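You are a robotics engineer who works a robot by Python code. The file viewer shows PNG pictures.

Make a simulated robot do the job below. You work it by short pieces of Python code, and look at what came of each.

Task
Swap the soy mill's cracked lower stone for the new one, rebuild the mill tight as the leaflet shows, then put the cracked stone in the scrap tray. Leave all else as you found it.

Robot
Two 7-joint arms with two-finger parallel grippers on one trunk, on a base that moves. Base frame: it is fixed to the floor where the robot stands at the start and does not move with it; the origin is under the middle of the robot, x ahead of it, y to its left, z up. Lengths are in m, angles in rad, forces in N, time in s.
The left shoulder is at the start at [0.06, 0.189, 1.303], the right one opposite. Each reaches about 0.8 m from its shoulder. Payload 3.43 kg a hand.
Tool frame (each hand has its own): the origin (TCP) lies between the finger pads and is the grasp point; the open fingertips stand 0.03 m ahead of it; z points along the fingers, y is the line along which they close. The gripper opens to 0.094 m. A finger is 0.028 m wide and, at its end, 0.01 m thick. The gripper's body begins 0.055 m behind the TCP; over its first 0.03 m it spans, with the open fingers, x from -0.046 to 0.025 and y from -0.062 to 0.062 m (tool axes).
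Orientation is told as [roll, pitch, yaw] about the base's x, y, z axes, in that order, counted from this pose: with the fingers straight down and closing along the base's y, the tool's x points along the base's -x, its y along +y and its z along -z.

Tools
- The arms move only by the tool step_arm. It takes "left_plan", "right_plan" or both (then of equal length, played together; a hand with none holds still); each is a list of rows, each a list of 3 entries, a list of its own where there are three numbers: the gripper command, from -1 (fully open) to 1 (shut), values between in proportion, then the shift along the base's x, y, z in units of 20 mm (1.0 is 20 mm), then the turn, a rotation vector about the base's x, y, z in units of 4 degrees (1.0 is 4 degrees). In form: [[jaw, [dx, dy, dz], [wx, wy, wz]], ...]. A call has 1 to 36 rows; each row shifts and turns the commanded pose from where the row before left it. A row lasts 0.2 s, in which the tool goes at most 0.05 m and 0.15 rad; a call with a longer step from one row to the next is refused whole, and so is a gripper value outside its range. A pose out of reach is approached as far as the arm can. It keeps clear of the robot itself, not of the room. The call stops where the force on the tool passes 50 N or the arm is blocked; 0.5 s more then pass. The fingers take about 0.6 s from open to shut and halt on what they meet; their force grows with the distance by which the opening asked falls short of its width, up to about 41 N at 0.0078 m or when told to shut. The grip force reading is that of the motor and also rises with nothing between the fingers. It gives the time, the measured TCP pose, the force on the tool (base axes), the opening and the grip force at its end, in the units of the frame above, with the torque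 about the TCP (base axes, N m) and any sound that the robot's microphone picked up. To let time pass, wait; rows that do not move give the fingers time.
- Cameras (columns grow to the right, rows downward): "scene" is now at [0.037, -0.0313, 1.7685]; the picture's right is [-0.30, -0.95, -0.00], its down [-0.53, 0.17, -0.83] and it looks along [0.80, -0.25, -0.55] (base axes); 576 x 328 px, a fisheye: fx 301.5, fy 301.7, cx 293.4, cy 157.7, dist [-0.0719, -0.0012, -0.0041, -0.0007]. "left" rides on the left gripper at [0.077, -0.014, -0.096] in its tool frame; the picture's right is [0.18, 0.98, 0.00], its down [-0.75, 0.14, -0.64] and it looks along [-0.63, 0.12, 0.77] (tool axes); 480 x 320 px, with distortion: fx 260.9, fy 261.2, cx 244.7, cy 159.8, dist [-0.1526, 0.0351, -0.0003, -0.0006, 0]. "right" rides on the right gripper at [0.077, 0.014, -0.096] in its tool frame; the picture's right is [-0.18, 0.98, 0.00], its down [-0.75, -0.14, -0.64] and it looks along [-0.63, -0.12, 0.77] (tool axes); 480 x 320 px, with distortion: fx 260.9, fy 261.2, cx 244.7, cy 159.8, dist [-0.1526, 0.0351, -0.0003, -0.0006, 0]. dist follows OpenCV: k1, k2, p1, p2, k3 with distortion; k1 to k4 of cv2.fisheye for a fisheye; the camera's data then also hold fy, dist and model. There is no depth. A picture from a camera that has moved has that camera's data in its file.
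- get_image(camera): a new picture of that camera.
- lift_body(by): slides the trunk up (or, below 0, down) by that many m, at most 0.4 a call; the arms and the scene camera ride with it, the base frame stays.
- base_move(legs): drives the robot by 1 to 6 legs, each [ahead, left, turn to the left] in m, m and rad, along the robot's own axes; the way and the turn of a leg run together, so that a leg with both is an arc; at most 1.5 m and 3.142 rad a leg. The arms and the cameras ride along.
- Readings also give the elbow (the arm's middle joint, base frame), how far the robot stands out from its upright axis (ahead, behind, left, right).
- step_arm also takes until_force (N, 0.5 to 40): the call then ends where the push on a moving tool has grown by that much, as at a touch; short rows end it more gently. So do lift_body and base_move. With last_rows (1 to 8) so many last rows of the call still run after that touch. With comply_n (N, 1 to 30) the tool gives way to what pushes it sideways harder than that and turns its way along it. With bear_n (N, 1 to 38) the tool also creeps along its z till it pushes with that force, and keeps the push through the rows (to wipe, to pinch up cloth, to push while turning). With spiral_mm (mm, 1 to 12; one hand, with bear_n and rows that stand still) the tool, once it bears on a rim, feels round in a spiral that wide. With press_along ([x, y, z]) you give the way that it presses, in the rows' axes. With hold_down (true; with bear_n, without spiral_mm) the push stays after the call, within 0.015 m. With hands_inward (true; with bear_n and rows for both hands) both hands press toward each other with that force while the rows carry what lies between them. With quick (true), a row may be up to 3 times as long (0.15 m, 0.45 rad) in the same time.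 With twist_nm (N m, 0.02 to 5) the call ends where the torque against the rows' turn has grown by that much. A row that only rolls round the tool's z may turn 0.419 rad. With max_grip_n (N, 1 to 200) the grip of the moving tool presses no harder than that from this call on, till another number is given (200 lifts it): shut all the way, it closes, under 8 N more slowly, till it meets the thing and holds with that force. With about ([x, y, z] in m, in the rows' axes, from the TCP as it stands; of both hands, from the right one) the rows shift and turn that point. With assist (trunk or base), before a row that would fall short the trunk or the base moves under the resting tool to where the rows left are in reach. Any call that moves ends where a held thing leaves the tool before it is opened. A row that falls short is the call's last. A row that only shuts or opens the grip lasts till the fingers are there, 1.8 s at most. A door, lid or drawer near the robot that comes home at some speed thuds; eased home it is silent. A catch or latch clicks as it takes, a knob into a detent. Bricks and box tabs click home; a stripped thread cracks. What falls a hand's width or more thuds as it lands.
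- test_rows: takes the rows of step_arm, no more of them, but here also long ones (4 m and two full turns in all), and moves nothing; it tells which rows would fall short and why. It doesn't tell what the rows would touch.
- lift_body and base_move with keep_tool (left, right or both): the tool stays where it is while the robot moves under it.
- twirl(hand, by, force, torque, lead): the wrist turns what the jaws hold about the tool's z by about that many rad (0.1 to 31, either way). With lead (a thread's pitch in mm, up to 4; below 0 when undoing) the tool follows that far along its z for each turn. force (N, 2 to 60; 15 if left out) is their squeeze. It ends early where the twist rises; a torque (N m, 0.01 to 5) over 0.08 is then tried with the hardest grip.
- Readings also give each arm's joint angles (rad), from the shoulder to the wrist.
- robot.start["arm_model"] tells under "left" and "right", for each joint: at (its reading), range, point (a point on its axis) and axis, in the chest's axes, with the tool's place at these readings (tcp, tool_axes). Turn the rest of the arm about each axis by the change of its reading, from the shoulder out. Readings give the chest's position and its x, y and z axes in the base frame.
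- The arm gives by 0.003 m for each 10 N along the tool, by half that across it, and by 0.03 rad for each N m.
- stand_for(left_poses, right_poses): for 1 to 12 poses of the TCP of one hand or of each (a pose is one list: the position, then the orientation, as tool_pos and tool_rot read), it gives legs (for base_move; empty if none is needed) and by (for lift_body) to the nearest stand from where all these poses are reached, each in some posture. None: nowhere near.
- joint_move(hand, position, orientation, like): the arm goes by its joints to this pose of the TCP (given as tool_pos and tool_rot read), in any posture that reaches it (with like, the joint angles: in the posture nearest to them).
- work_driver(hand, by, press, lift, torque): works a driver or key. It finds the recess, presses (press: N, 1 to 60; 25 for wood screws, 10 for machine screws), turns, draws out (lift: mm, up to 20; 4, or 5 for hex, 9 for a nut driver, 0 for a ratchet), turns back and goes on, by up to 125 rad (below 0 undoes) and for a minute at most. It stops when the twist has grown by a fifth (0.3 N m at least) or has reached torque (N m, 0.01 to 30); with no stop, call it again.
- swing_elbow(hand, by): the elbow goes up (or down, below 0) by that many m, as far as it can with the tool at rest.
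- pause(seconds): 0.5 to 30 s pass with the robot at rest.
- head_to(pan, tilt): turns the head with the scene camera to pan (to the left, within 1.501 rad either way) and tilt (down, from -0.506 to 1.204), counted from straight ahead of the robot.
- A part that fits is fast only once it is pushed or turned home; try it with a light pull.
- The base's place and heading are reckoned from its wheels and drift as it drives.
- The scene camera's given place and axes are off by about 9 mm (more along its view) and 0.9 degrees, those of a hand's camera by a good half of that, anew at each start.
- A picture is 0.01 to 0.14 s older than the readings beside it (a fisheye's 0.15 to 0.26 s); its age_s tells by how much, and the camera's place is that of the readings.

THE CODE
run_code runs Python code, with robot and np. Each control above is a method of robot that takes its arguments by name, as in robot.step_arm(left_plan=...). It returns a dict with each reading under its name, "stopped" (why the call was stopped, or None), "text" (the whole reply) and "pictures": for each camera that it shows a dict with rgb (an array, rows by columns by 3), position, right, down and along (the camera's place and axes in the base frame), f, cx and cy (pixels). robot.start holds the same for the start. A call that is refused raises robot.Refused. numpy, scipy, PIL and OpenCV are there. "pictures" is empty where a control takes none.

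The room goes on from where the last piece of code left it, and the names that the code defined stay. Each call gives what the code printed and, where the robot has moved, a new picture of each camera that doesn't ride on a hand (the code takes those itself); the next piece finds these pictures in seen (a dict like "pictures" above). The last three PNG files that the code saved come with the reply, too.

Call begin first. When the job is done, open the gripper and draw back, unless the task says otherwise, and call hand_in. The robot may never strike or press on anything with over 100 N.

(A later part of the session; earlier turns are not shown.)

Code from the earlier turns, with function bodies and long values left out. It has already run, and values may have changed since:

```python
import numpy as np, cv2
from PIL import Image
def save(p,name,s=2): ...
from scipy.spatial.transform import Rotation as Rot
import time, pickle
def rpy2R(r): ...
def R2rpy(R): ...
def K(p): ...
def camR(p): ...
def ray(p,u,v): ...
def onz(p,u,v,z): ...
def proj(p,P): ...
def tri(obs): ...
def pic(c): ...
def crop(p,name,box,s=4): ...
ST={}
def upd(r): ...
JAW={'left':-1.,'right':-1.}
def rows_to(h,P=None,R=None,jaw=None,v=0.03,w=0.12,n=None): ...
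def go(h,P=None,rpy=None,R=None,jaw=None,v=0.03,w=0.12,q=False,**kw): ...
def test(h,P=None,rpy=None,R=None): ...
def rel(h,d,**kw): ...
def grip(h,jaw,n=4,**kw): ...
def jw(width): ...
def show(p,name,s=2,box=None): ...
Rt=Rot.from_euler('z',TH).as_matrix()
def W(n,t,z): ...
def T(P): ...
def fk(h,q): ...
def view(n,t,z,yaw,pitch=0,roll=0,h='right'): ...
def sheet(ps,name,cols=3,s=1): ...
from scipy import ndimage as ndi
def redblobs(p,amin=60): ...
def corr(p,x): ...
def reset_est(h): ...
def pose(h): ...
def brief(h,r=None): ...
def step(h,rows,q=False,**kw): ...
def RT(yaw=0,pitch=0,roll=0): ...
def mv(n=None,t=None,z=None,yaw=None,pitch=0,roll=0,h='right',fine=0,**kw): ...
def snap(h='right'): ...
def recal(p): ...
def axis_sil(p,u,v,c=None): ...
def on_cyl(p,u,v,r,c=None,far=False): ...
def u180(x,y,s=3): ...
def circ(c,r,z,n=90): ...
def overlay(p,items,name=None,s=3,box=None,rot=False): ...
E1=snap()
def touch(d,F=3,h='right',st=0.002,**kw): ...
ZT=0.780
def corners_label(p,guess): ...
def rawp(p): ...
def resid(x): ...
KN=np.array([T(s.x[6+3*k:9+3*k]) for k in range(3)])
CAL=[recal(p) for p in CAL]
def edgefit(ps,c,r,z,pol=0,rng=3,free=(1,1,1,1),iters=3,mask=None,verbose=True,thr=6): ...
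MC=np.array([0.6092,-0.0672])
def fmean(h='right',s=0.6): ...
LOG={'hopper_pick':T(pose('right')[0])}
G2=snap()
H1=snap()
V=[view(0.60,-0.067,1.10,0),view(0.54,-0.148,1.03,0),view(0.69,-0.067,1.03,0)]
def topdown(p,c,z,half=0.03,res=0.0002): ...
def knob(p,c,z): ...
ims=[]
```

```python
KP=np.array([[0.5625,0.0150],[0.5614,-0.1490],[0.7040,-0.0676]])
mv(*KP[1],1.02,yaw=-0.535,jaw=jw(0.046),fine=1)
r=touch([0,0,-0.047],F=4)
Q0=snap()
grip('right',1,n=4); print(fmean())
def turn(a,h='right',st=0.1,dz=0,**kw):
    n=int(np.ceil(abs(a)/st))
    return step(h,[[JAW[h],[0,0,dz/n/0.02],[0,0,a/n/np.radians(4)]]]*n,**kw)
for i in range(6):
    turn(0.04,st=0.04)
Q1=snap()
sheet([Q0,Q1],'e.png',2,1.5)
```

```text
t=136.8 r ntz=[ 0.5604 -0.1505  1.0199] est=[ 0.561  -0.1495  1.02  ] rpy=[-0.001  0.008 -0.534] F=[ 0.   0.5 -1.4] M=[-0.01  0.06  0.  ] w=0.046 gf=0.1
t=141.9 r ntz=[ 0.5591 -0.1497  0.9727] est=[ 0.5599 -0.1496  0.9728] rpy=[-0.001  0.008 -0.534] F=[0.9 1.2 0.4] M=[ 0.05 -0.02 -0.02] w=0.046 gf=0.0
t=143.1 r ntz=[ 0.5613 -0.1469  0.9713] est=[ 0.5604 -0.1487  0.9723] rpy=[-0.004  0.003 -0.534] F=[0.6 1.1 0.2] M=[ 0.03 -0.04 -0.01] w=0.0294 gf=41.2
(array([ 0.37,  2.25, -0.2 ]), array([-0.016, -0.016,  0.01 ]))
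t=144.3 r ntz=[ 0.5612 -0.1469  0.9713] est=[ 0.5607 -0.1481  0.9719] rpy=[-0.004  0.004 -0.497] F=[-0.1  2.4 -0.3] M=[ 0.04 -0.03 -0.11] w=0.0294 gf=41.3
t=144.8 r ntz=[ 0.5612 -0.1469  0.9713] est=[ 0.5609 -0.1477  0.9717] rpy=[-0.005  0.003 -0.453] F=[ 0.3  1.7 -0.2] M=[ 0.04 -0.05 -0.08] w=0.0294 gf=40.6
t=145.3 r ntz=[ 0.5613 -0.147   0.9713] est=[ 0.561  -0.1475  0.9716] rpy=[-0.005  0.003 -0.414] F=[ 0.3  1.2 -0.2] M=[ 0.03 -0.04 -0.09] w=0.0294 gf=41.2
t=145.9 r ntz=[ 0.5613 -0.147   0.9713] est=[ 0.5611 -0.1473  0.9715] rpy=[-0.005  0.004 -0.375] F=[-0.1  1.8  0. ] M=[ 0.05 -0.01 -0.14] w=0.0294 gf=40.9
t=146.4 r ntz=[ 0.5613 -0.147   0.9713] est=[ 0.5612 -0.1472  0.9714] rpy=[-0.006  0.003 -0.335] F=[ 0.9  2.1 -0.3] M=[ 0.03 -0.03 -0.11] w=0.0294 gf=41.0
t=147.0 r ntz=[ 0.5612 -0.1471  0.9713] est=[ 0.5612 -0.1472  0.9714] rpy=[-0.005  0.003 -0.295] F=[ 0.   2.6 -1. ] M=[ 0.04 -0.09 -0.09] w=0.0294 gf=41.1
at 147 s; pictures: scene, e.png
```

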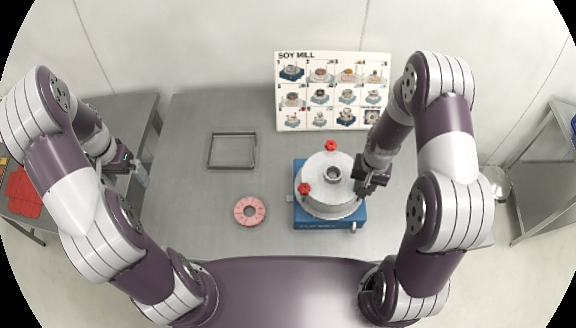

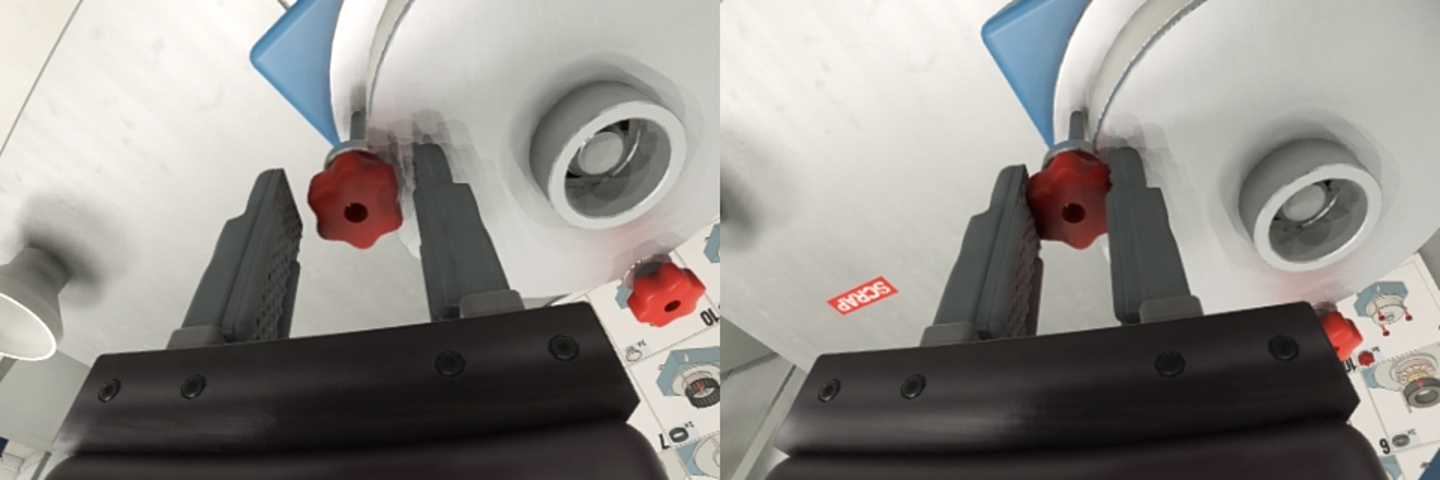

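```python
for i in range(7):
    turn(0.4,st=0.2,q=True); f=fmean(s=0.5); print(T(ST['right_tool_pos']).round(4),R2rpy(Rt.T@pose('right')[1]).round(3),f,ST['right_grip_width'])
Q2=snap(); save(Q2,'e.png')
```

```text
[ 0.5611 -0.1473  0.9714] [-0.007  0.003  0.111] (array([-2.16,  2.21,  0.  ]), array([ 0.058, -0.075, -0.02 ])) 0.0294
[ 0.5601 -0.1492  0.9714] [-0.005  0.003  0.507] (array([-2.48,  2.52,  0.8 ]), array([-0.014, -0.079, -0.04 ])) 0.0294
[ 0.5602 -0.1493  0.9714] [-0.004  0.005  0.906] (array([-3.93, -1.49,  1.6 ]), array([ 0.023, -0.066, -0.05 ])) 0.0294
[ 0.5604 -0.1495  0.9715] [-0.004  0.004  1.304] (array([ 1.64, -1.33,  0.7 ]), array([0.009, 0.035, 0.01 ])) 0.0294
[ 0.5602 -0.15    0.9723] [-0.007  0.004  1.708] (array([ 1.01, -1.66, -0.2 ]), array([-0.003, -0.022,  0.02 ])) 0.0294
[ 0.5604 -0.1499  0.9724] [-0.006  0.005  2.108] (array([ 3.48, -2.06,  2.2 ]), array([ 0.025,  0.019, -0.02 ])) 0.0294
[ 0.5606 -0.1497  0.9724] [-0.004  0.006  2.508] (array([ 0.79, -1.63,  3.1 ]), array([ 0.014, -0.069,  0.05 ])) 0.0294
at 156 s; pictures: scene, e.png
```

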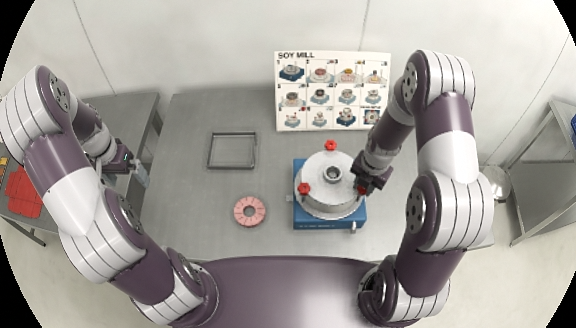

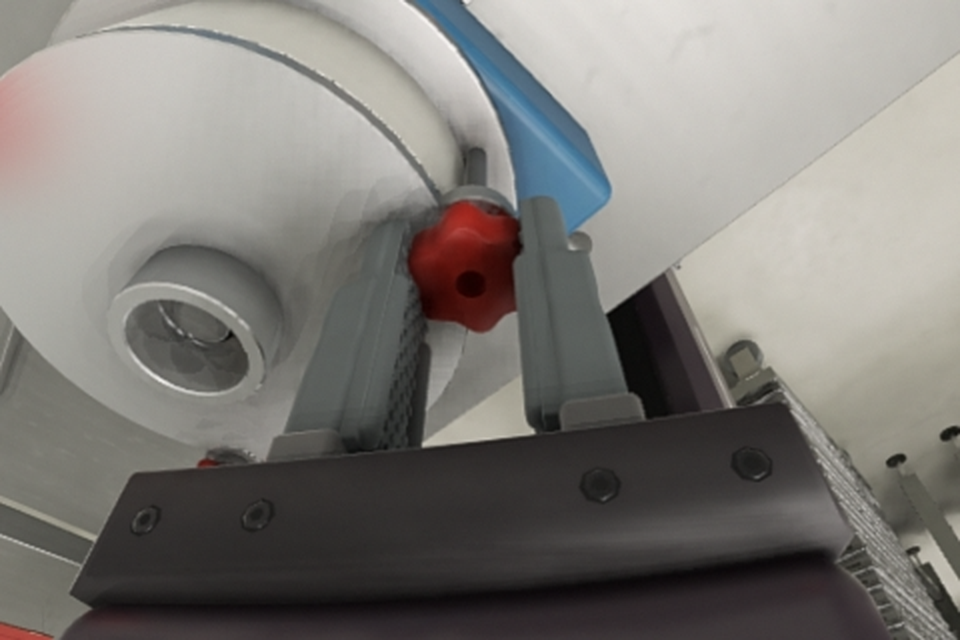

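```python
def twirl(by,h='right',**kw):
    r=upd(robot.twirl(hand=h,by=by,**kw)); reset_est(h)
    JAW[h]=jw(ST[h+'_grip_width']) if ST[h+'_grip_force']<3 else 1.
    brief(h,r); return r
r=twirl(-12.5,force=15,lead=-2)
Q3=snap(); save(Q3,'e.png')
```

```text
t=213.4 r ntz=[ 0.5619 -0.1496  0.9765] est=[ 0.5619 -0.1496  0.9765] rpy=[-1.00e-03 -4.00e-03  2.45e+00] F=[ 0.1 -0.4  0.2] M=[-0.01 -0.01  0.01] w=0.0462 gf=0.2
   | fingers rolled: -12.497
   | strokes: 5
at 213 s; pictures: scene, e.png
```

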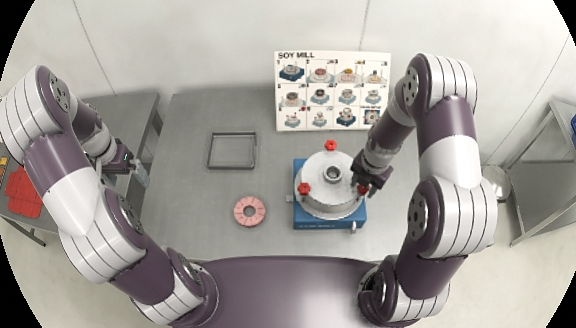

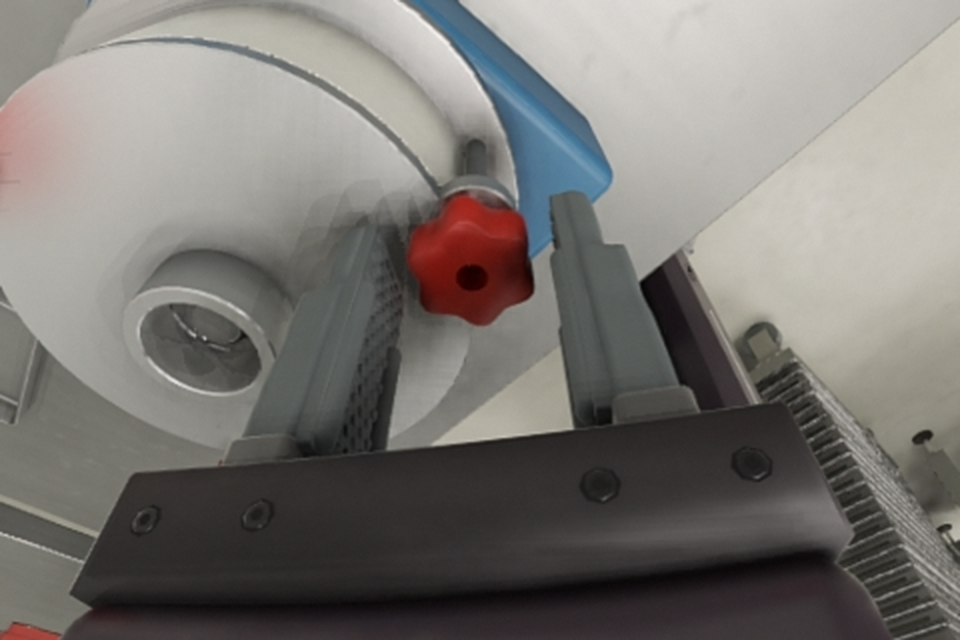

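```python
t0=time.time()
mv(z=0.9750,q=True)
r=twirl(-31,force=15,lead=-1.25)
print(time.time()-t0)
Q4=snap(); save(Q4,'e.png')
```

```text
t=244.3 r ntz=[ 0.56   -0.1497  0.981 ] est=[ 0.56   -0.1497  0.981 ] rpy=[ 0.003 -0.004  2.452] F=[ 0.3  0.4 -0.2] M=[0.01 0.01 0.01] w=0.0299 gf=11.7 STOP:it has come off its thread and is still held
   | fingers rolled: -6.283
   | strokes: 3
   | stopped: it has come off its thread and is still held
44.0963716506958
at 244 s; pictures: scene, e.png
```

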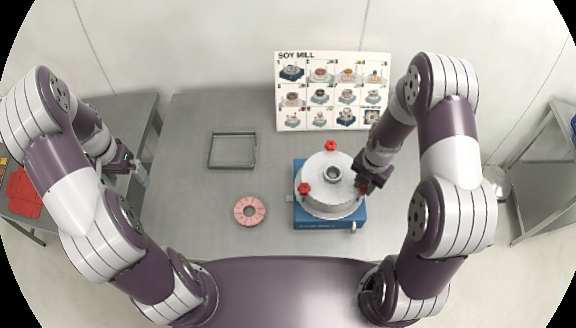

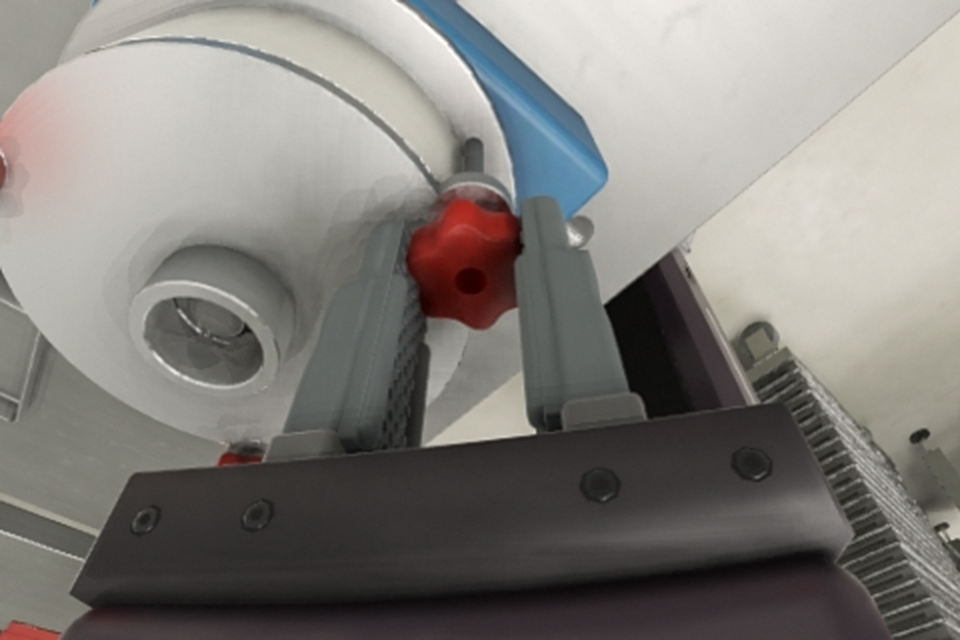

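```python
r=touch([0,0,0.03],F=6)
Q5=snap()
mv(z=1.04,q=True)
mv(0.52,0.0,1.04,yaw=0,q=True,w=0.14)
mv(0.46,0.10,1.02,q=True)
mv(0.455,0.11,0.835,yaw=0,fine=1)
Q6=snap()
r=touch([0,0,-0.03],F=2.5,st=0.0015)
Q7=snap()
sheet([Q5,Q6,Q7],'e.png',2,1.5)
```

```text
t=247.7 r ntz=[ 0.5614 -0.1499  1.0114] est=[ 0.5605 -0.1498  1.0111] rpy=[ 0.004 -0.007  2.453] F=[ 0.3  0.6 -0.4] M=[ 0.01  0.01 -0.01] w=0.0292 gf=39.6
t=256.4 r ntz=[0.4546 0.1117 0.8345] est=[0.4549 0.1106 0.8348] rpy=[-0.001  0.    -0.004] F=[ 0.2 -0.2 -0.2] M=[-0.    0.01  0.03] w=0.0292 gf=39.6
t=259.7 r ntz=[0.4541 0.1113 0.8165] est=[0.4541 0.1113 0.8165] rpy=[-0.003  0.    -0.004] F=[ 0.6  0.1 -0.2] M=[-0.01 -0.01 -0.02] w=0.0292 gf=39.9 STOP:stopped in row 14 (right hand): the force on the tool changed by as much as was asked; the commanded pose now lies on the row's line, as far along as the tool got
   | stopped in row 14 (right hand): the force on the tool changed by as much as was asked; the commanded pose now lies on the row's line, as far along as the tool got
at 260 s; pictures: scene, e.png
```

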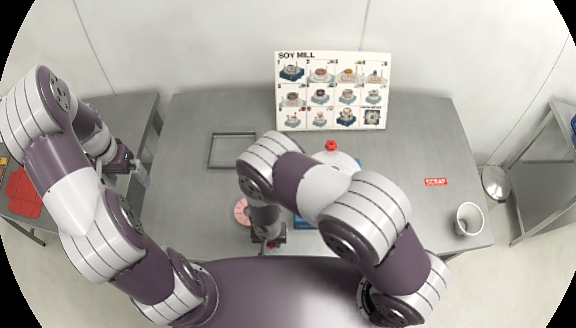

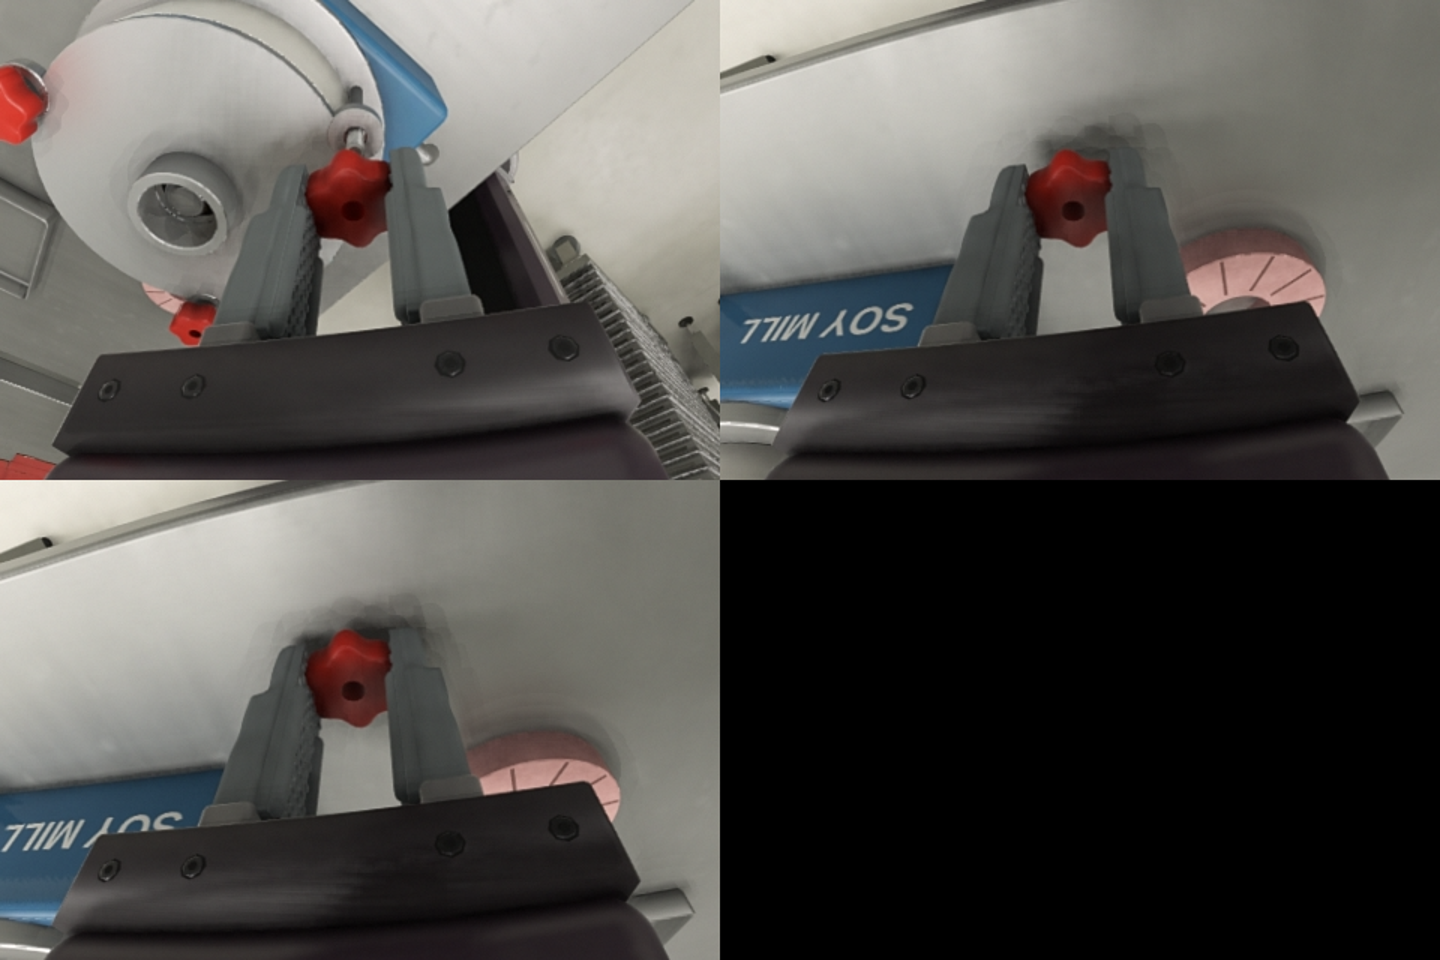

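```python
LOG['k1_place']=T(pose('right')[0])
grip('right',jw(0.046),n=4,q=True)
mv(z=0.87,q=True,v=0.015)
Q8=snap()
mv(z=1.03,q=True)
def undo_knob(k):
    mv(*KP[k],1.02,yaw=-0.535,jaw=jw(0.046),fine=1)
    r=touch([0,0,-0.048],F=4)
    a=snap()
    if r['stopped']: return a,a
    grip('right',1,n=4); print(fmean())
    turn(0.05,st=0.05);turn(0.05,st=0.05);turn(0.1,st=0.05)
    turn(0.34,st=0.2,q=True)
    r=twirl(-31,force=15,lead=-1.5)
    return a,snap()
a,b=undo_knob(0)
sheet([Q8,a,b],'e.png',2,1.5)
```

```text
t=266.0 r ntz=[0.5633 0.0137 1.0207] est=[0.5628 0.0146 1.0202] rpy=[ 0.002  0.001 -0.535] F=[-0.3  0.3 -0.4] M=[0.   0.02 0.03] w=0.0464 gf=0.1
t=271.2 r ntz=[0.5638 0.0148 0.971 ] est=[0.5634 0.0147 0.9715] rpy=[ 0.001  0.    -0.536] F=[ 0.4  0.6 -0.3] M=[-0.    0.01  0.  ] w=0.0464 gf=0.0
t=272.3 r ntz=[0.5641 0.0151 0.9712] est=[0.5636 0.0148 0.9714] rpy=[ 0.    -0.002 -0.534] F=[-0.1 -0.6  2.1] M=[ 0.05 -0.05  0.01] w=0.0295 gf=40.9
(array([-1.04, -0.37,  2.9 ]), array([ 0.036, -0.04 ,  0.03 ]))
t=273.4 r ntz=[0.5641 0.0151 0.9713] est=[0.5638 0.0149 0.9714] rpy=[-0.    -0.002 -0.492] F=[ 0.  -0.7  2.3] M=[ 0.08 -0.05 -0.13] w=0.0295 gf=40.8
t=273.9 r ntz=[0.5641 0.0151 0.9713] est=[0.5639 0.015  0.9713] rpy=[ 0.     0.    -0.442] F=[-0.5 -0.8  1.9] M=[ 0.02  0.01 -0.12] w=0.0295 gf=41.1
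t=274.5 r ntz=[0.5641 0.0152 0.9713] est=[0.564  0.015  0.9713] rpy=[ 0.002  0.    -0.341] F=[-0.4  0.5  2.1] M=[-0.02 -0.02 -0.11] w=0.0295 gf=41.1
t=336.4 r ntz=[0.5617 0.0146 0.977 ] est=[0.5617 0.0146 0.977 ] rpy=[ 0.006 -0.011  2.988] F=[0.3 0.4 0.7] M=[ 0.02 -0.02  0.  ] w=0.0459 gf=0.2
   | fingers rolled: -15.533
   | strokes: 6
at 336 s; pictures: scene, e.png
```

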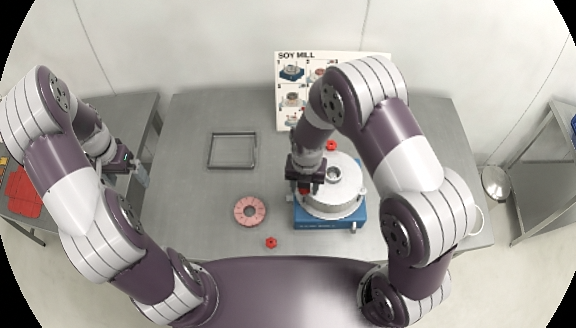

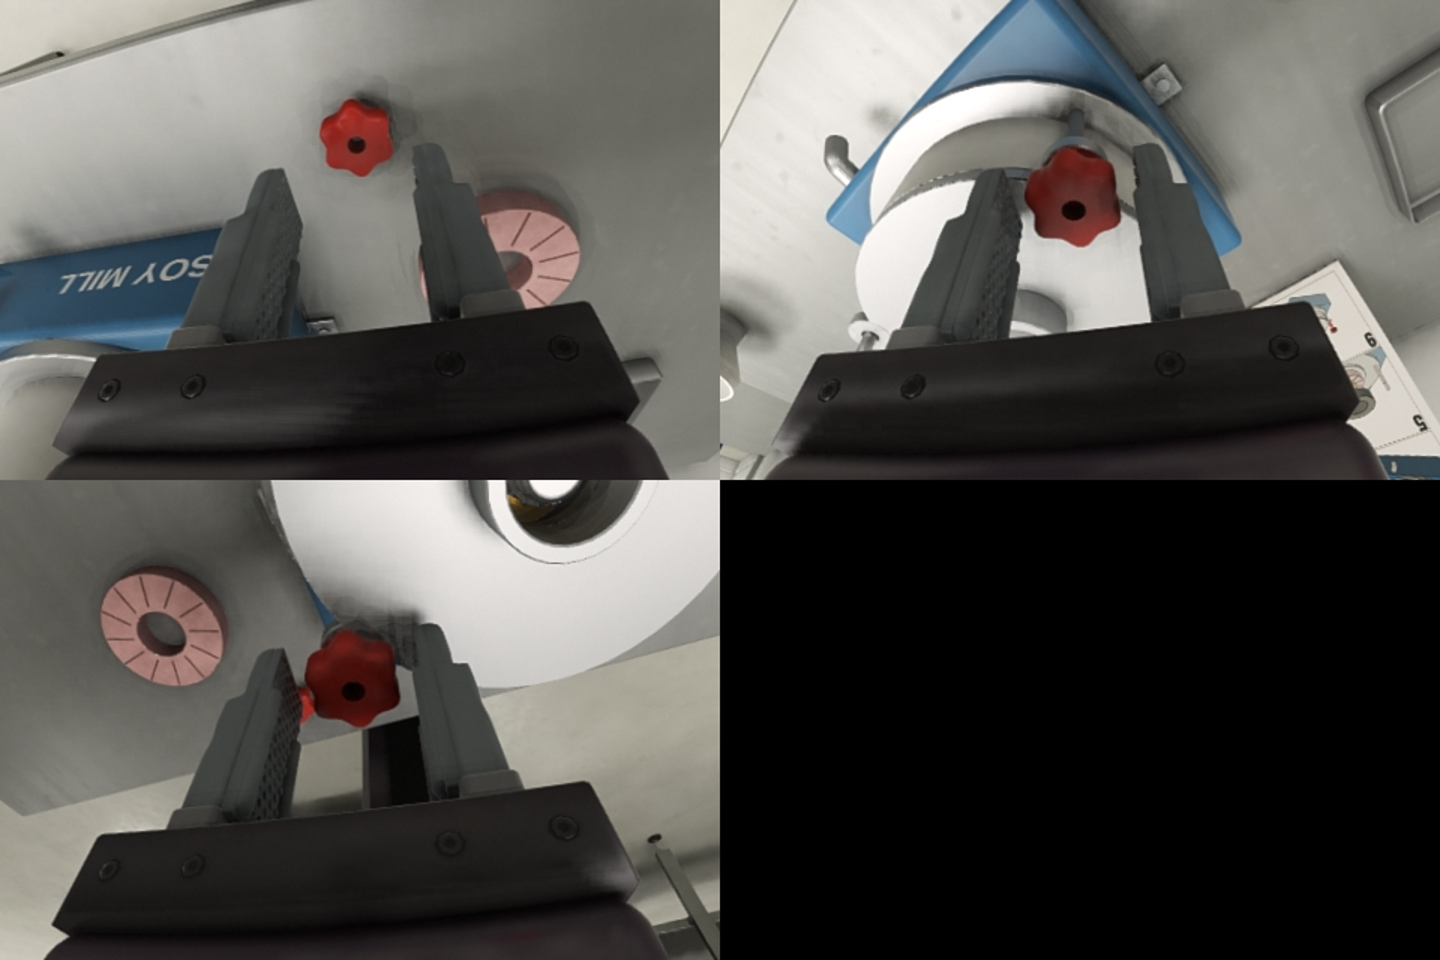

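```python
r=twirl(-15,force=15,lead=-2)
def park_knob(n,t):
    r=touch([0,0,0.03],F=6)
    if r['stopped']: return
    mv(z=1.04,q=True)
    mv(0.54,0.05,1.04,yaw=0,q=True,w=0.14)
    mv(n,t,1.02,q=True)
    mv(n,t,0.83,yaw=0,fine=1,q=True)
    r=touch([0,0,-0.02],F=2.5,st=0.0015)
    P=T(pose('right')[0])
    if r['stopped']:
        grip('right',jw(0.044),n=4,q=True)
        mv(z=0.87,q=True,v=0.015)
    return P
if r['stopped'] and 'come off' in r['stopped']:
    LOG['k0_place']=park_knob(0.445,0.18)
Q9=snap();save(Q9,'e.png')
```

```text
t=354.0 r ntz=[0.5627 0.0142 0.9816] est=[0.5627 0.0142 0.9816] rpy=[ 0.006 -0.011  2.988] F=[ 0.3  0.2 -0.2] M=[-0.03  0.01 -0.02] w=0.0299 gf=12.2 STOP:it has come off its thread and is still held
   | fingers rolled: -3.142
   | strokes: 2
   | stopped: it has come off its thread and is still held
t=357.5 r ntz=[0.5622 0.0141 1.0126] est=[0.5625 0.0141 1.012 ] rpy=[ 0.008 -0.011  2.988] F=[-0.6  0.1  0.7] M=[ 0.01  0.03 -0.03] w=0.0292 gf=39.9
t=364.8 r ntz=[0.4474 0.174  1.0224] est=[0.4474 0.174  1.0224] rpy=[-0.005  0.     0.011] F=[-0.1 -0.8 -0.3] M=[-0.01  0.02 -0.02] w=0.0292 gf=39.8
   | right hand out of reach, approached as far as the arm can: row 6 (row 6: the arm would meet the robot's body; short by 0.008 m and 0.0 rad)
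t=365.8 r ntz=[0.4489 0.1753 0.9682] est=[0.4489 0.1753 0.9682] rpy=[0.002 0.003 0.001] F=[-0.4  0.7 -0.2] M=[ 0.    0.   -0.03] w=0.0292 gf=40.0
   | right hand out of reach, approached as far as the arm can: row 3 (row 3: the arm would meet the robot's body; short by 0.026 m and 0.0 rad)
t=368.8 r ntz=[0.4481 0.1749 0.9484] est=[0.4486 0.1752 0.9483] rpy=[0.001 0.005 0.001] F=[0.1 0.8 0.3] M=[-0.01  0.01  0.  ] w=0.0292 gf=39.4
at 369 s; pictures: scene, e.png
```

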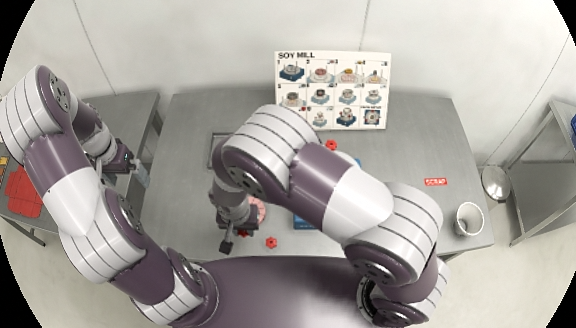

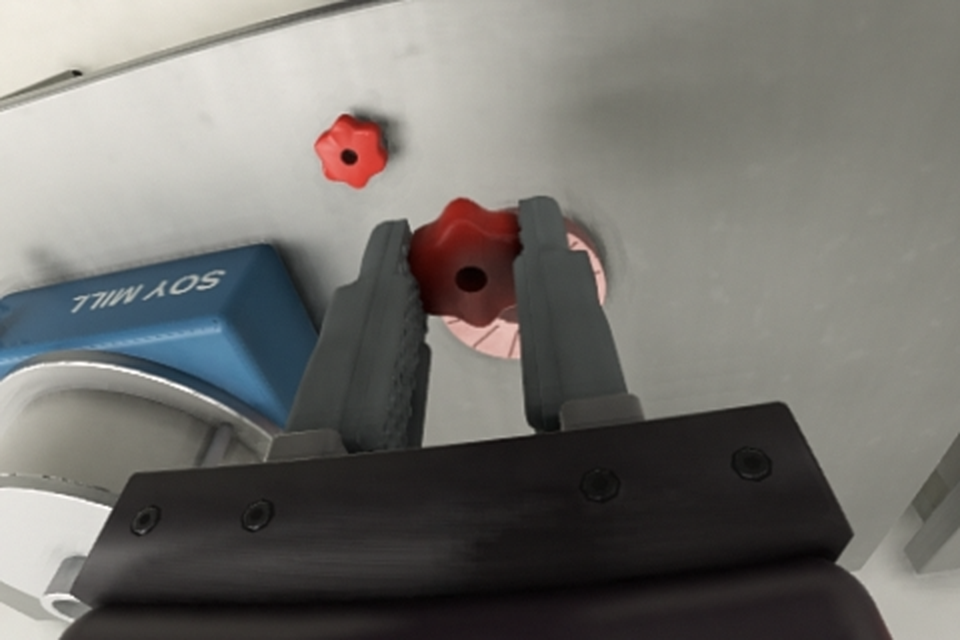

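```python
def tst(wps,h='right'):
    p,Rc=pose(h); rows=[]
    for (n,t,z,yaw) in wps:
        P=W(n,t,z);R=RT(yaw); d=P-p; rv=Rot.from_matrix(R@Rc.T).as_rotvec(); k=int(max(1,np.ceil(np.linalg.norm(d)/0.07),np.ceil(np.linalg.norm(rv)/0.5)))
        rows+=[[JAW[h],(d/k/0.02).tolist(),(rv/k/np.radians(4)).tolist()]]*k; p,Rc=P,R
    return robot.test_rows(**{h+'_plan':rows[:36]})['text'][:150]
for n,t in [(0.47,0.17),(0.48,0.2),(0.5,0.28),(0.55,0.28),(0.65,0.12),(0.66,0.18),(0.62,0.25),(0.43,0.03),(0.43,-0.05),(0.43,-0.2),(0.77,0.0),(0.78,-0.1)]:
    print(n,t,tst([(n,t,1.0,0),(n,t,0.815,0)]))
```

```text
0.47 0.17 every row is in reach
0.48 0.2 every row is in reach
0.5 0.28 every row is in reach
0.55 0.28 every row is in reach
0.65 0.12 every row is in reach
0.66 0.18 every row is in reach
0.62 0.25 every row is in reach
0.43 0.03 right hand would fall short: row 1, 2, 3, 4, 5, 6 (row 1: the arm would meet the robot's body; short by 0.045 m and 0.0 rad; another posture of the ar
0.43 -0.05 right hand would fall short: row 1, 2, 3, 4, 5, 6, 7 (row 1: the arm would meet the robot's body; short by 0.049 m and 0.0 rad; another posture of the
0.43 -0.2 right hand would fall short: row 1, 2, 3, 4, 5, 6, 7, 8, 9 (row 1: the arm would meet the robot's body; short by 0.046 m and 0.0 rad; another posture 
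0.77 0.0 every row is in reach
0.78 -0.1 every row is in reach
at 369 s; pictures: scene
```

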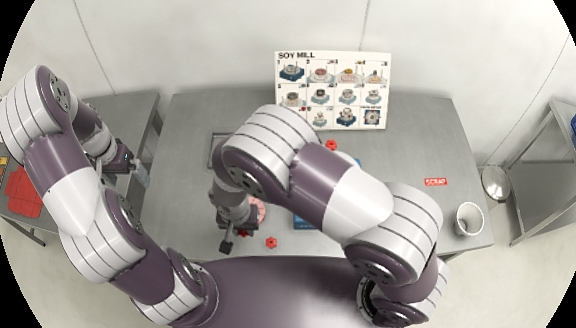

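```python
def setdown(n,t,z0,open_w,dz=0.02,F=2.5,yaw=0,up=0.05):
    r=mv(n,t,z0,yaw=yaw,fine=1,q=True)
    assert not r['short'] and not r['stopped']
    r=touch([0,0,-dz],F=F,st=0.0015)
    assert r['stopped']
    P=T(pose('right')[0])
    grip('right',jw(open_w),n=4,q=True)
    mv(z=P[2]+up,q=True,v=0.015)
    return P
mv(0.47,0.185,0.95,q=True)
LOG['k0_place']=setdown(0.47,0.185,0.83,0.044)
Q9=snap()
mv(z=1.03,q=True)
a,b=undo_knob(2)
sheet([Q9,a,b],'e.png',2,1.5)
```

```text
t=373.9 r ntz=[0.4697 0.1834 0.8182] est=[0.4697 0.1834 0.8182] rpy=[-0.     0.001 -0.   ] F=[-0.7 -0.2 -0.1] M=[-0.03  0.03  0.02] w=0.0292 gf=39.8 STOP:stopped in row 11 (right hand): the force on the tool changed by as much as was asked; the commanded pose now lies on the row's line, as far along as the tool got
   | stopped in row 11 (right hand): the force on the tool changed by as much as was asked; the commanded pose now lies on the row's line, as far along as the tool got
t=381.6 r ntz=[ 0.7049 -0.0676  1.0184] est=[ 0.7043 -0.0676  1.0194] rpy=[-0.001 -0.004 -0.533] F=[-0.8 -0.2 -0.6] M=[0.02 0.02 0.01] w=0.0464 gf=0.1
t=386.8 r ntz=[ 0.7044 -0.068   0.9721] est=[ 0.7044 -0.0678  0.9718] rpy=[-0.001 -0.004 -0.533] F=[-0.4 -0.1  0.4] M=[ 0.   -0.03  0.03] w=0.0464 gf=0.1
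t=388.0 r ntz=[ 0.7046 -0.0678  0.9723] est=[ 0.7044 -0.0678  0.972 ] rpy=[-0.001 -0.004 -0.533] F=[-1.1  0.5 -0.8] M=[-0.02 -0.06  0.  ] w=0.0291 gf=41.0
(array([ 0.14,  0.79, -0.3 ]), array([ 0.013, -0.006,  0.01 ]))
t=389.1 r ntz=[ 0.7046 -0.0678  0.9723] est=[ 0.7045 -0.0678  0.9721] rpy=[-0.001 -0.005 -0.493] F=[-1.8  1.1 -0.7] M=[ 0.04 -0.06 -0.08] w=0.0291 gf=41.1
t=389.5 r ntz=[ 0.7046 -0.0678  0.9723] est=[ 0.7045 -0.0678  0.9722] rpy=[-0.002 -0.003 -0.441] F=[1.  0.8 0.8] M=[ 0.01 -0.06 -0.06] w=0.0291 gf=40.7
t=390.1 r ntz=[ 0.7046 -0.0678  0.9723] est=[ 0.7045 -0.0678  0.9722] rpy=[-0.003 -0.003 -0.339] F=[-0.5 -2.4 -0.7] M=[ 0.01 -0.01 -0.09] w=0.0291 gf=41.1
t=451.4 r ntz=[ 0.706  -0.0685  0.9771] est=[ 0.706  -0.0685  0.9771] rpy=[-0.006 -0.015  2.811] F=[ 0.2 -0.8  0. ] M=[ 0.   -0.01 -0.04] w=0.0461 gf=0.0
   | fingers rolled: -15.359
   | strokes: 6
at 451 s; pictures: scene, e.png
```

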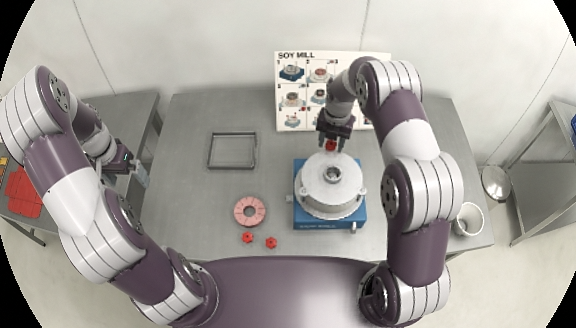

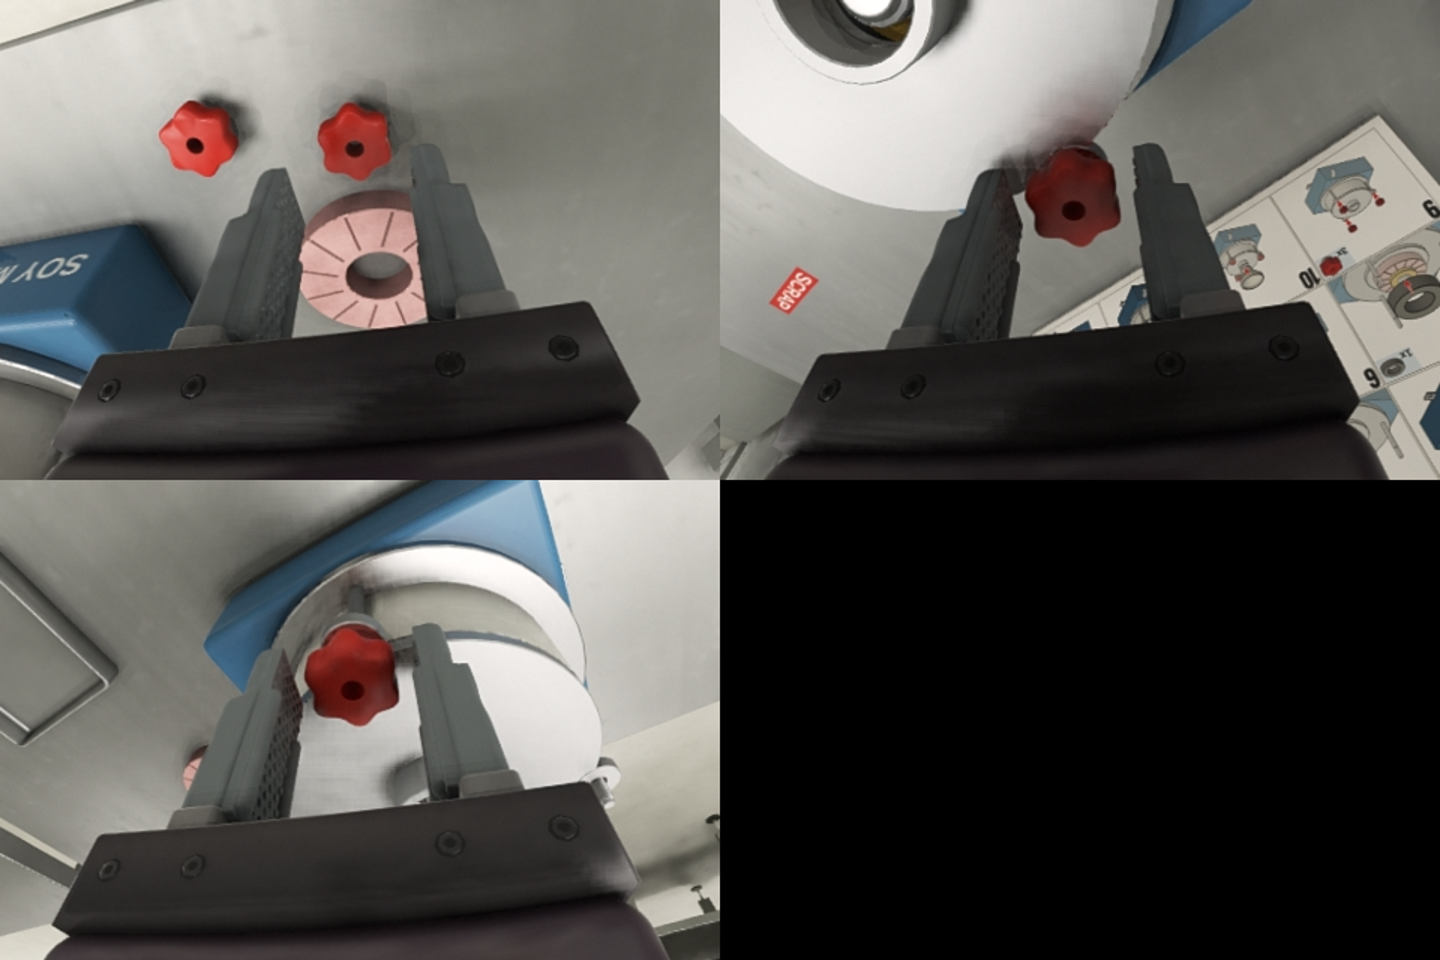

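```python
r=twirl(-15,force=15,lead=-2)
assert r['stopped'] and 'come off' in r['stopped']
r=touch([0,0,0.03],F=6); assert not r['stopped']
mv(z=1.04,q=True)
mv(0.60,0.10,1.04,yaw=0,q=True,w=0.14)
mv(0.495,0.27,0.97,q=True)
LOG['k2_place']=setdown(0.495,0.27,0.83,0.044)
Q9=snap()
mv(z=1.0,q=True)
mv(0.56,0.1,1.06,q=True)
VL=[view(0.60,-0.067,1.09,0),view(0.56,-0.067,1.03,0),view(0.60,-0.10,1.04,1.3)]
sheet([Q9]+VL,'e.png',2,1.6)
```

```text
t=481.9 r ntz=[ 0.7052 -0.0691  0.9835] est=[ 0.7052 -0.0691  0.9835] rpy=[ 2.000e-03 -1.700e-02  2.641e+00] F=[ 0.5  0.2 -0.2] M=[0.   0.   0.01] w=0.03 gf=12.3 STOP:it has come off its thread and is still held
   | fingers rolled: -6.109
   | strokes: 3
   | stopped: it has come off its thread and is still held
t=485.2 r ntz=[ 0.7046 -0.0678  1.012 ] est=[ 0.705  -0.0686  1.013 ] rpy=[ 0.004 -0.017  2.641] F=[-0.1 -0.  -0.7] M=[ 0.    0.   -0.01] w=0.0291 gf=39.8
t=497.1 r ntz=[0.4951 0.2685 0.8193] est=[0.4951 0.2685 0.8193] rpy=[-0.003 -0.002  0.004] F=[-0.7  0.5 -0.3] M=[-0.01 -0.03  0.  ] w=0.0291 gf=40.0 STOP:stopped in row 11 (right hand): the force on the tool changed by as much as was asked; the commanded pose now lies on the row's line, as far along as the tool got
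   | stopped in row 11 (right hand): the force on the tool changed by as much as was asked; the commanded pose now lies on the row's line, as far along as the tool got
at 509 s; pictures: scene, e.png
```

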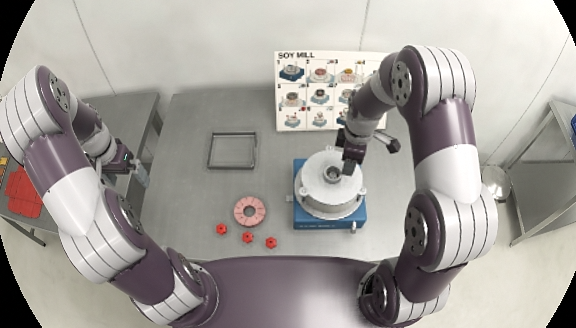

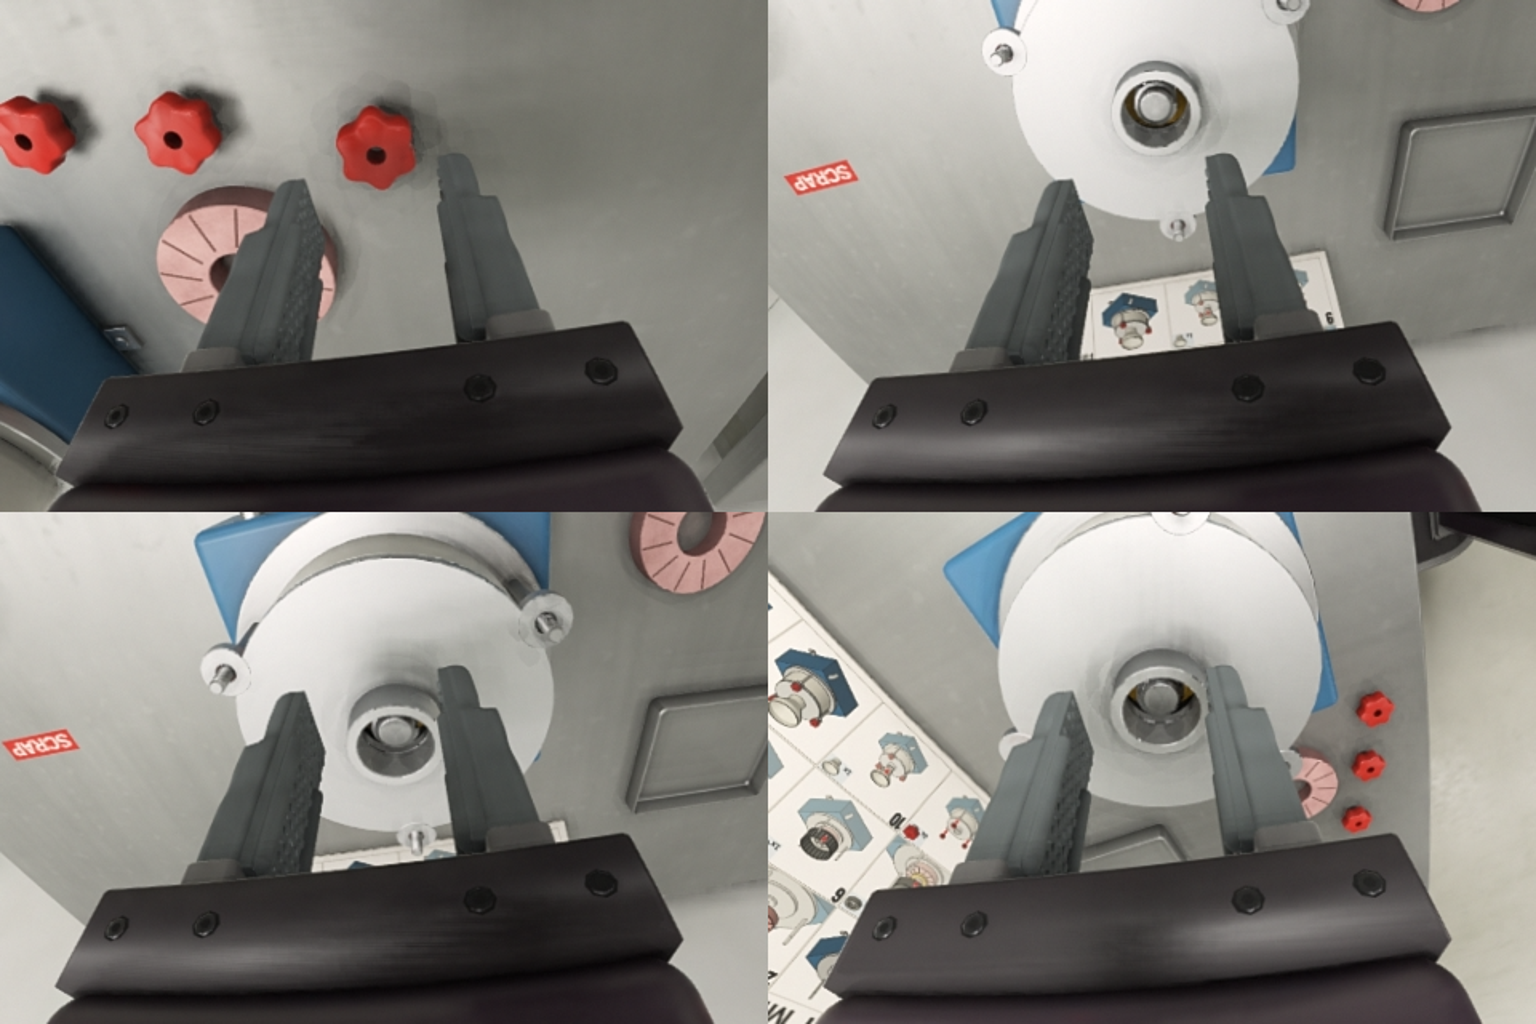

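```python
mv(*MC,1.02,yaw=0,jaw=jw(0.066),fine=2)
r=touch([0,0,-0.052],F=4); assert not r['stopped']
grip('right',1,n=4); print(fmean())
LOG['lid_pick']=T(pose('right')[0]); LOG['lid_R']=pose('right')[1]
L1=snap()
r=touch([0,0,0.04],F=12); print(fmean())
L2=snap()
sheet([L1,L2],'e.png',2,1.6)
```

```text
t=513.2 r ntz=[ 0.6092 -0.0676  1.0191] est=[ 0.6092 -0.0673  1.0197] rpy=[-0.001  0.001  0.001] F=[ 0.6 -1.  -0.7] M=[-0.01 -0.01 -0.01] w=0.0666 gf=0.1
t=518.8 r ntz=[ 0.6087 -0.0676  0.9677] est=[ 0.6089 -0.0675  0.9677] rpy=[-0.001  0.001  0.001] F=[ 0.3 -0.6 -0.1] M=[0.01 0.01 0.02] w=0.0666 gf=0.0
t=520.0 r ntz=[ 0.6085 -0.0682  0.9678] est=[ 0.6087 -0.0677  0.9677] rpy=[ 0.003  0.001 -0.   ] F=[-0.8 -0.6  2. ] M=[-0.29 -0.14 -0.11] w=0.0518 gf=41.2
(array([-0.38, -0.13,  2.4 ]), array([-0.281, -0.015, -0.11 ]))
t=524.9 r ntz=[ 0.6111 -0.0677  1.0074] est=[ 0.6101 -0.0677  1.0075] rpy=[0.005 0.001 0.   ] F=[-0.4 -0.1 -4.8] M=[-0.03  0.01 -0.02] w=0.0518 gf=41.1
(array([-0.28, -0.1 , -5.6 ]), array([-0.028, -0.01 ,  0.01 ]))
at 526 s; pictures: scene, e.png
```

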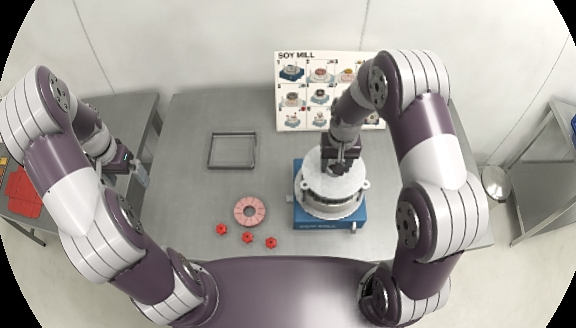

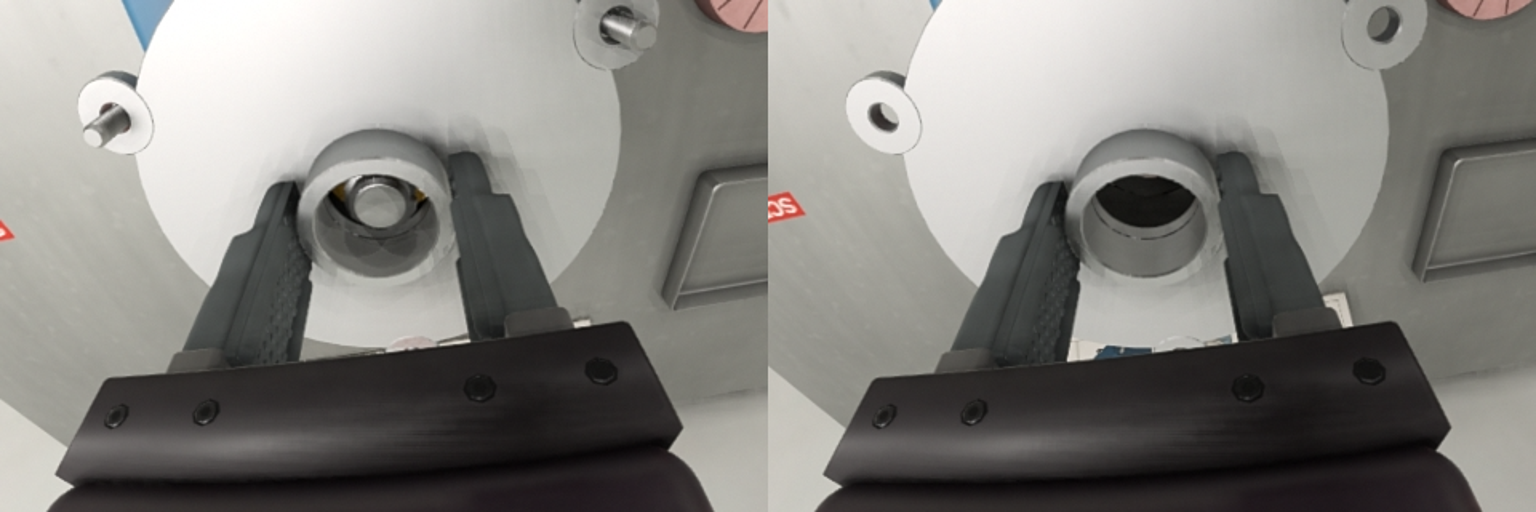

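```python
r=touch([0,0,0.04],F=8)
def observer(t=0.19,z=1.0,n=0.60,pitch=-0.6,yaw=-1.5):
    mv(0.58,0.36,1.08,yaw=-0.9,pitch=-0.2,h='left',q=True)
    mv(n,t,z,yaw=yaw,pitch=pitch,h='left')
def unobserve():
    mv(0.58,0.38,1.10,yaw=-0.9,pitch=-0.2,h='left',q=True)
    mv(0.5,0.48,1.12,yaw=0,h='left',q=True)
observer(0.16,0.98)
O1=snap('left'); show(O1,'e.png',3)
```

```text
t=530.2 r ntz=[ 0.6089 -0.0683  1.0474] est=[ 0.6094 -0.0681  1.0475] rpy=[0.005 0.001 0.   ] F=[ 0.1  0.1 -5.3] M=[ 0.01  0.03 -0.03] w=0.0518 gf=40.5
t=534.3 l ntz=[0.5982 0.1588 0.9812] est=[0.5989 0.1593 0.9807] rpy=[-0.009 -0.599 -1.49 ] F=[-0.3  0.8  0.3] M=[ 0.01 -0.02  0.  ] w=0.094 gf=0.1
at 534 s; pictures: scene, e.png
```

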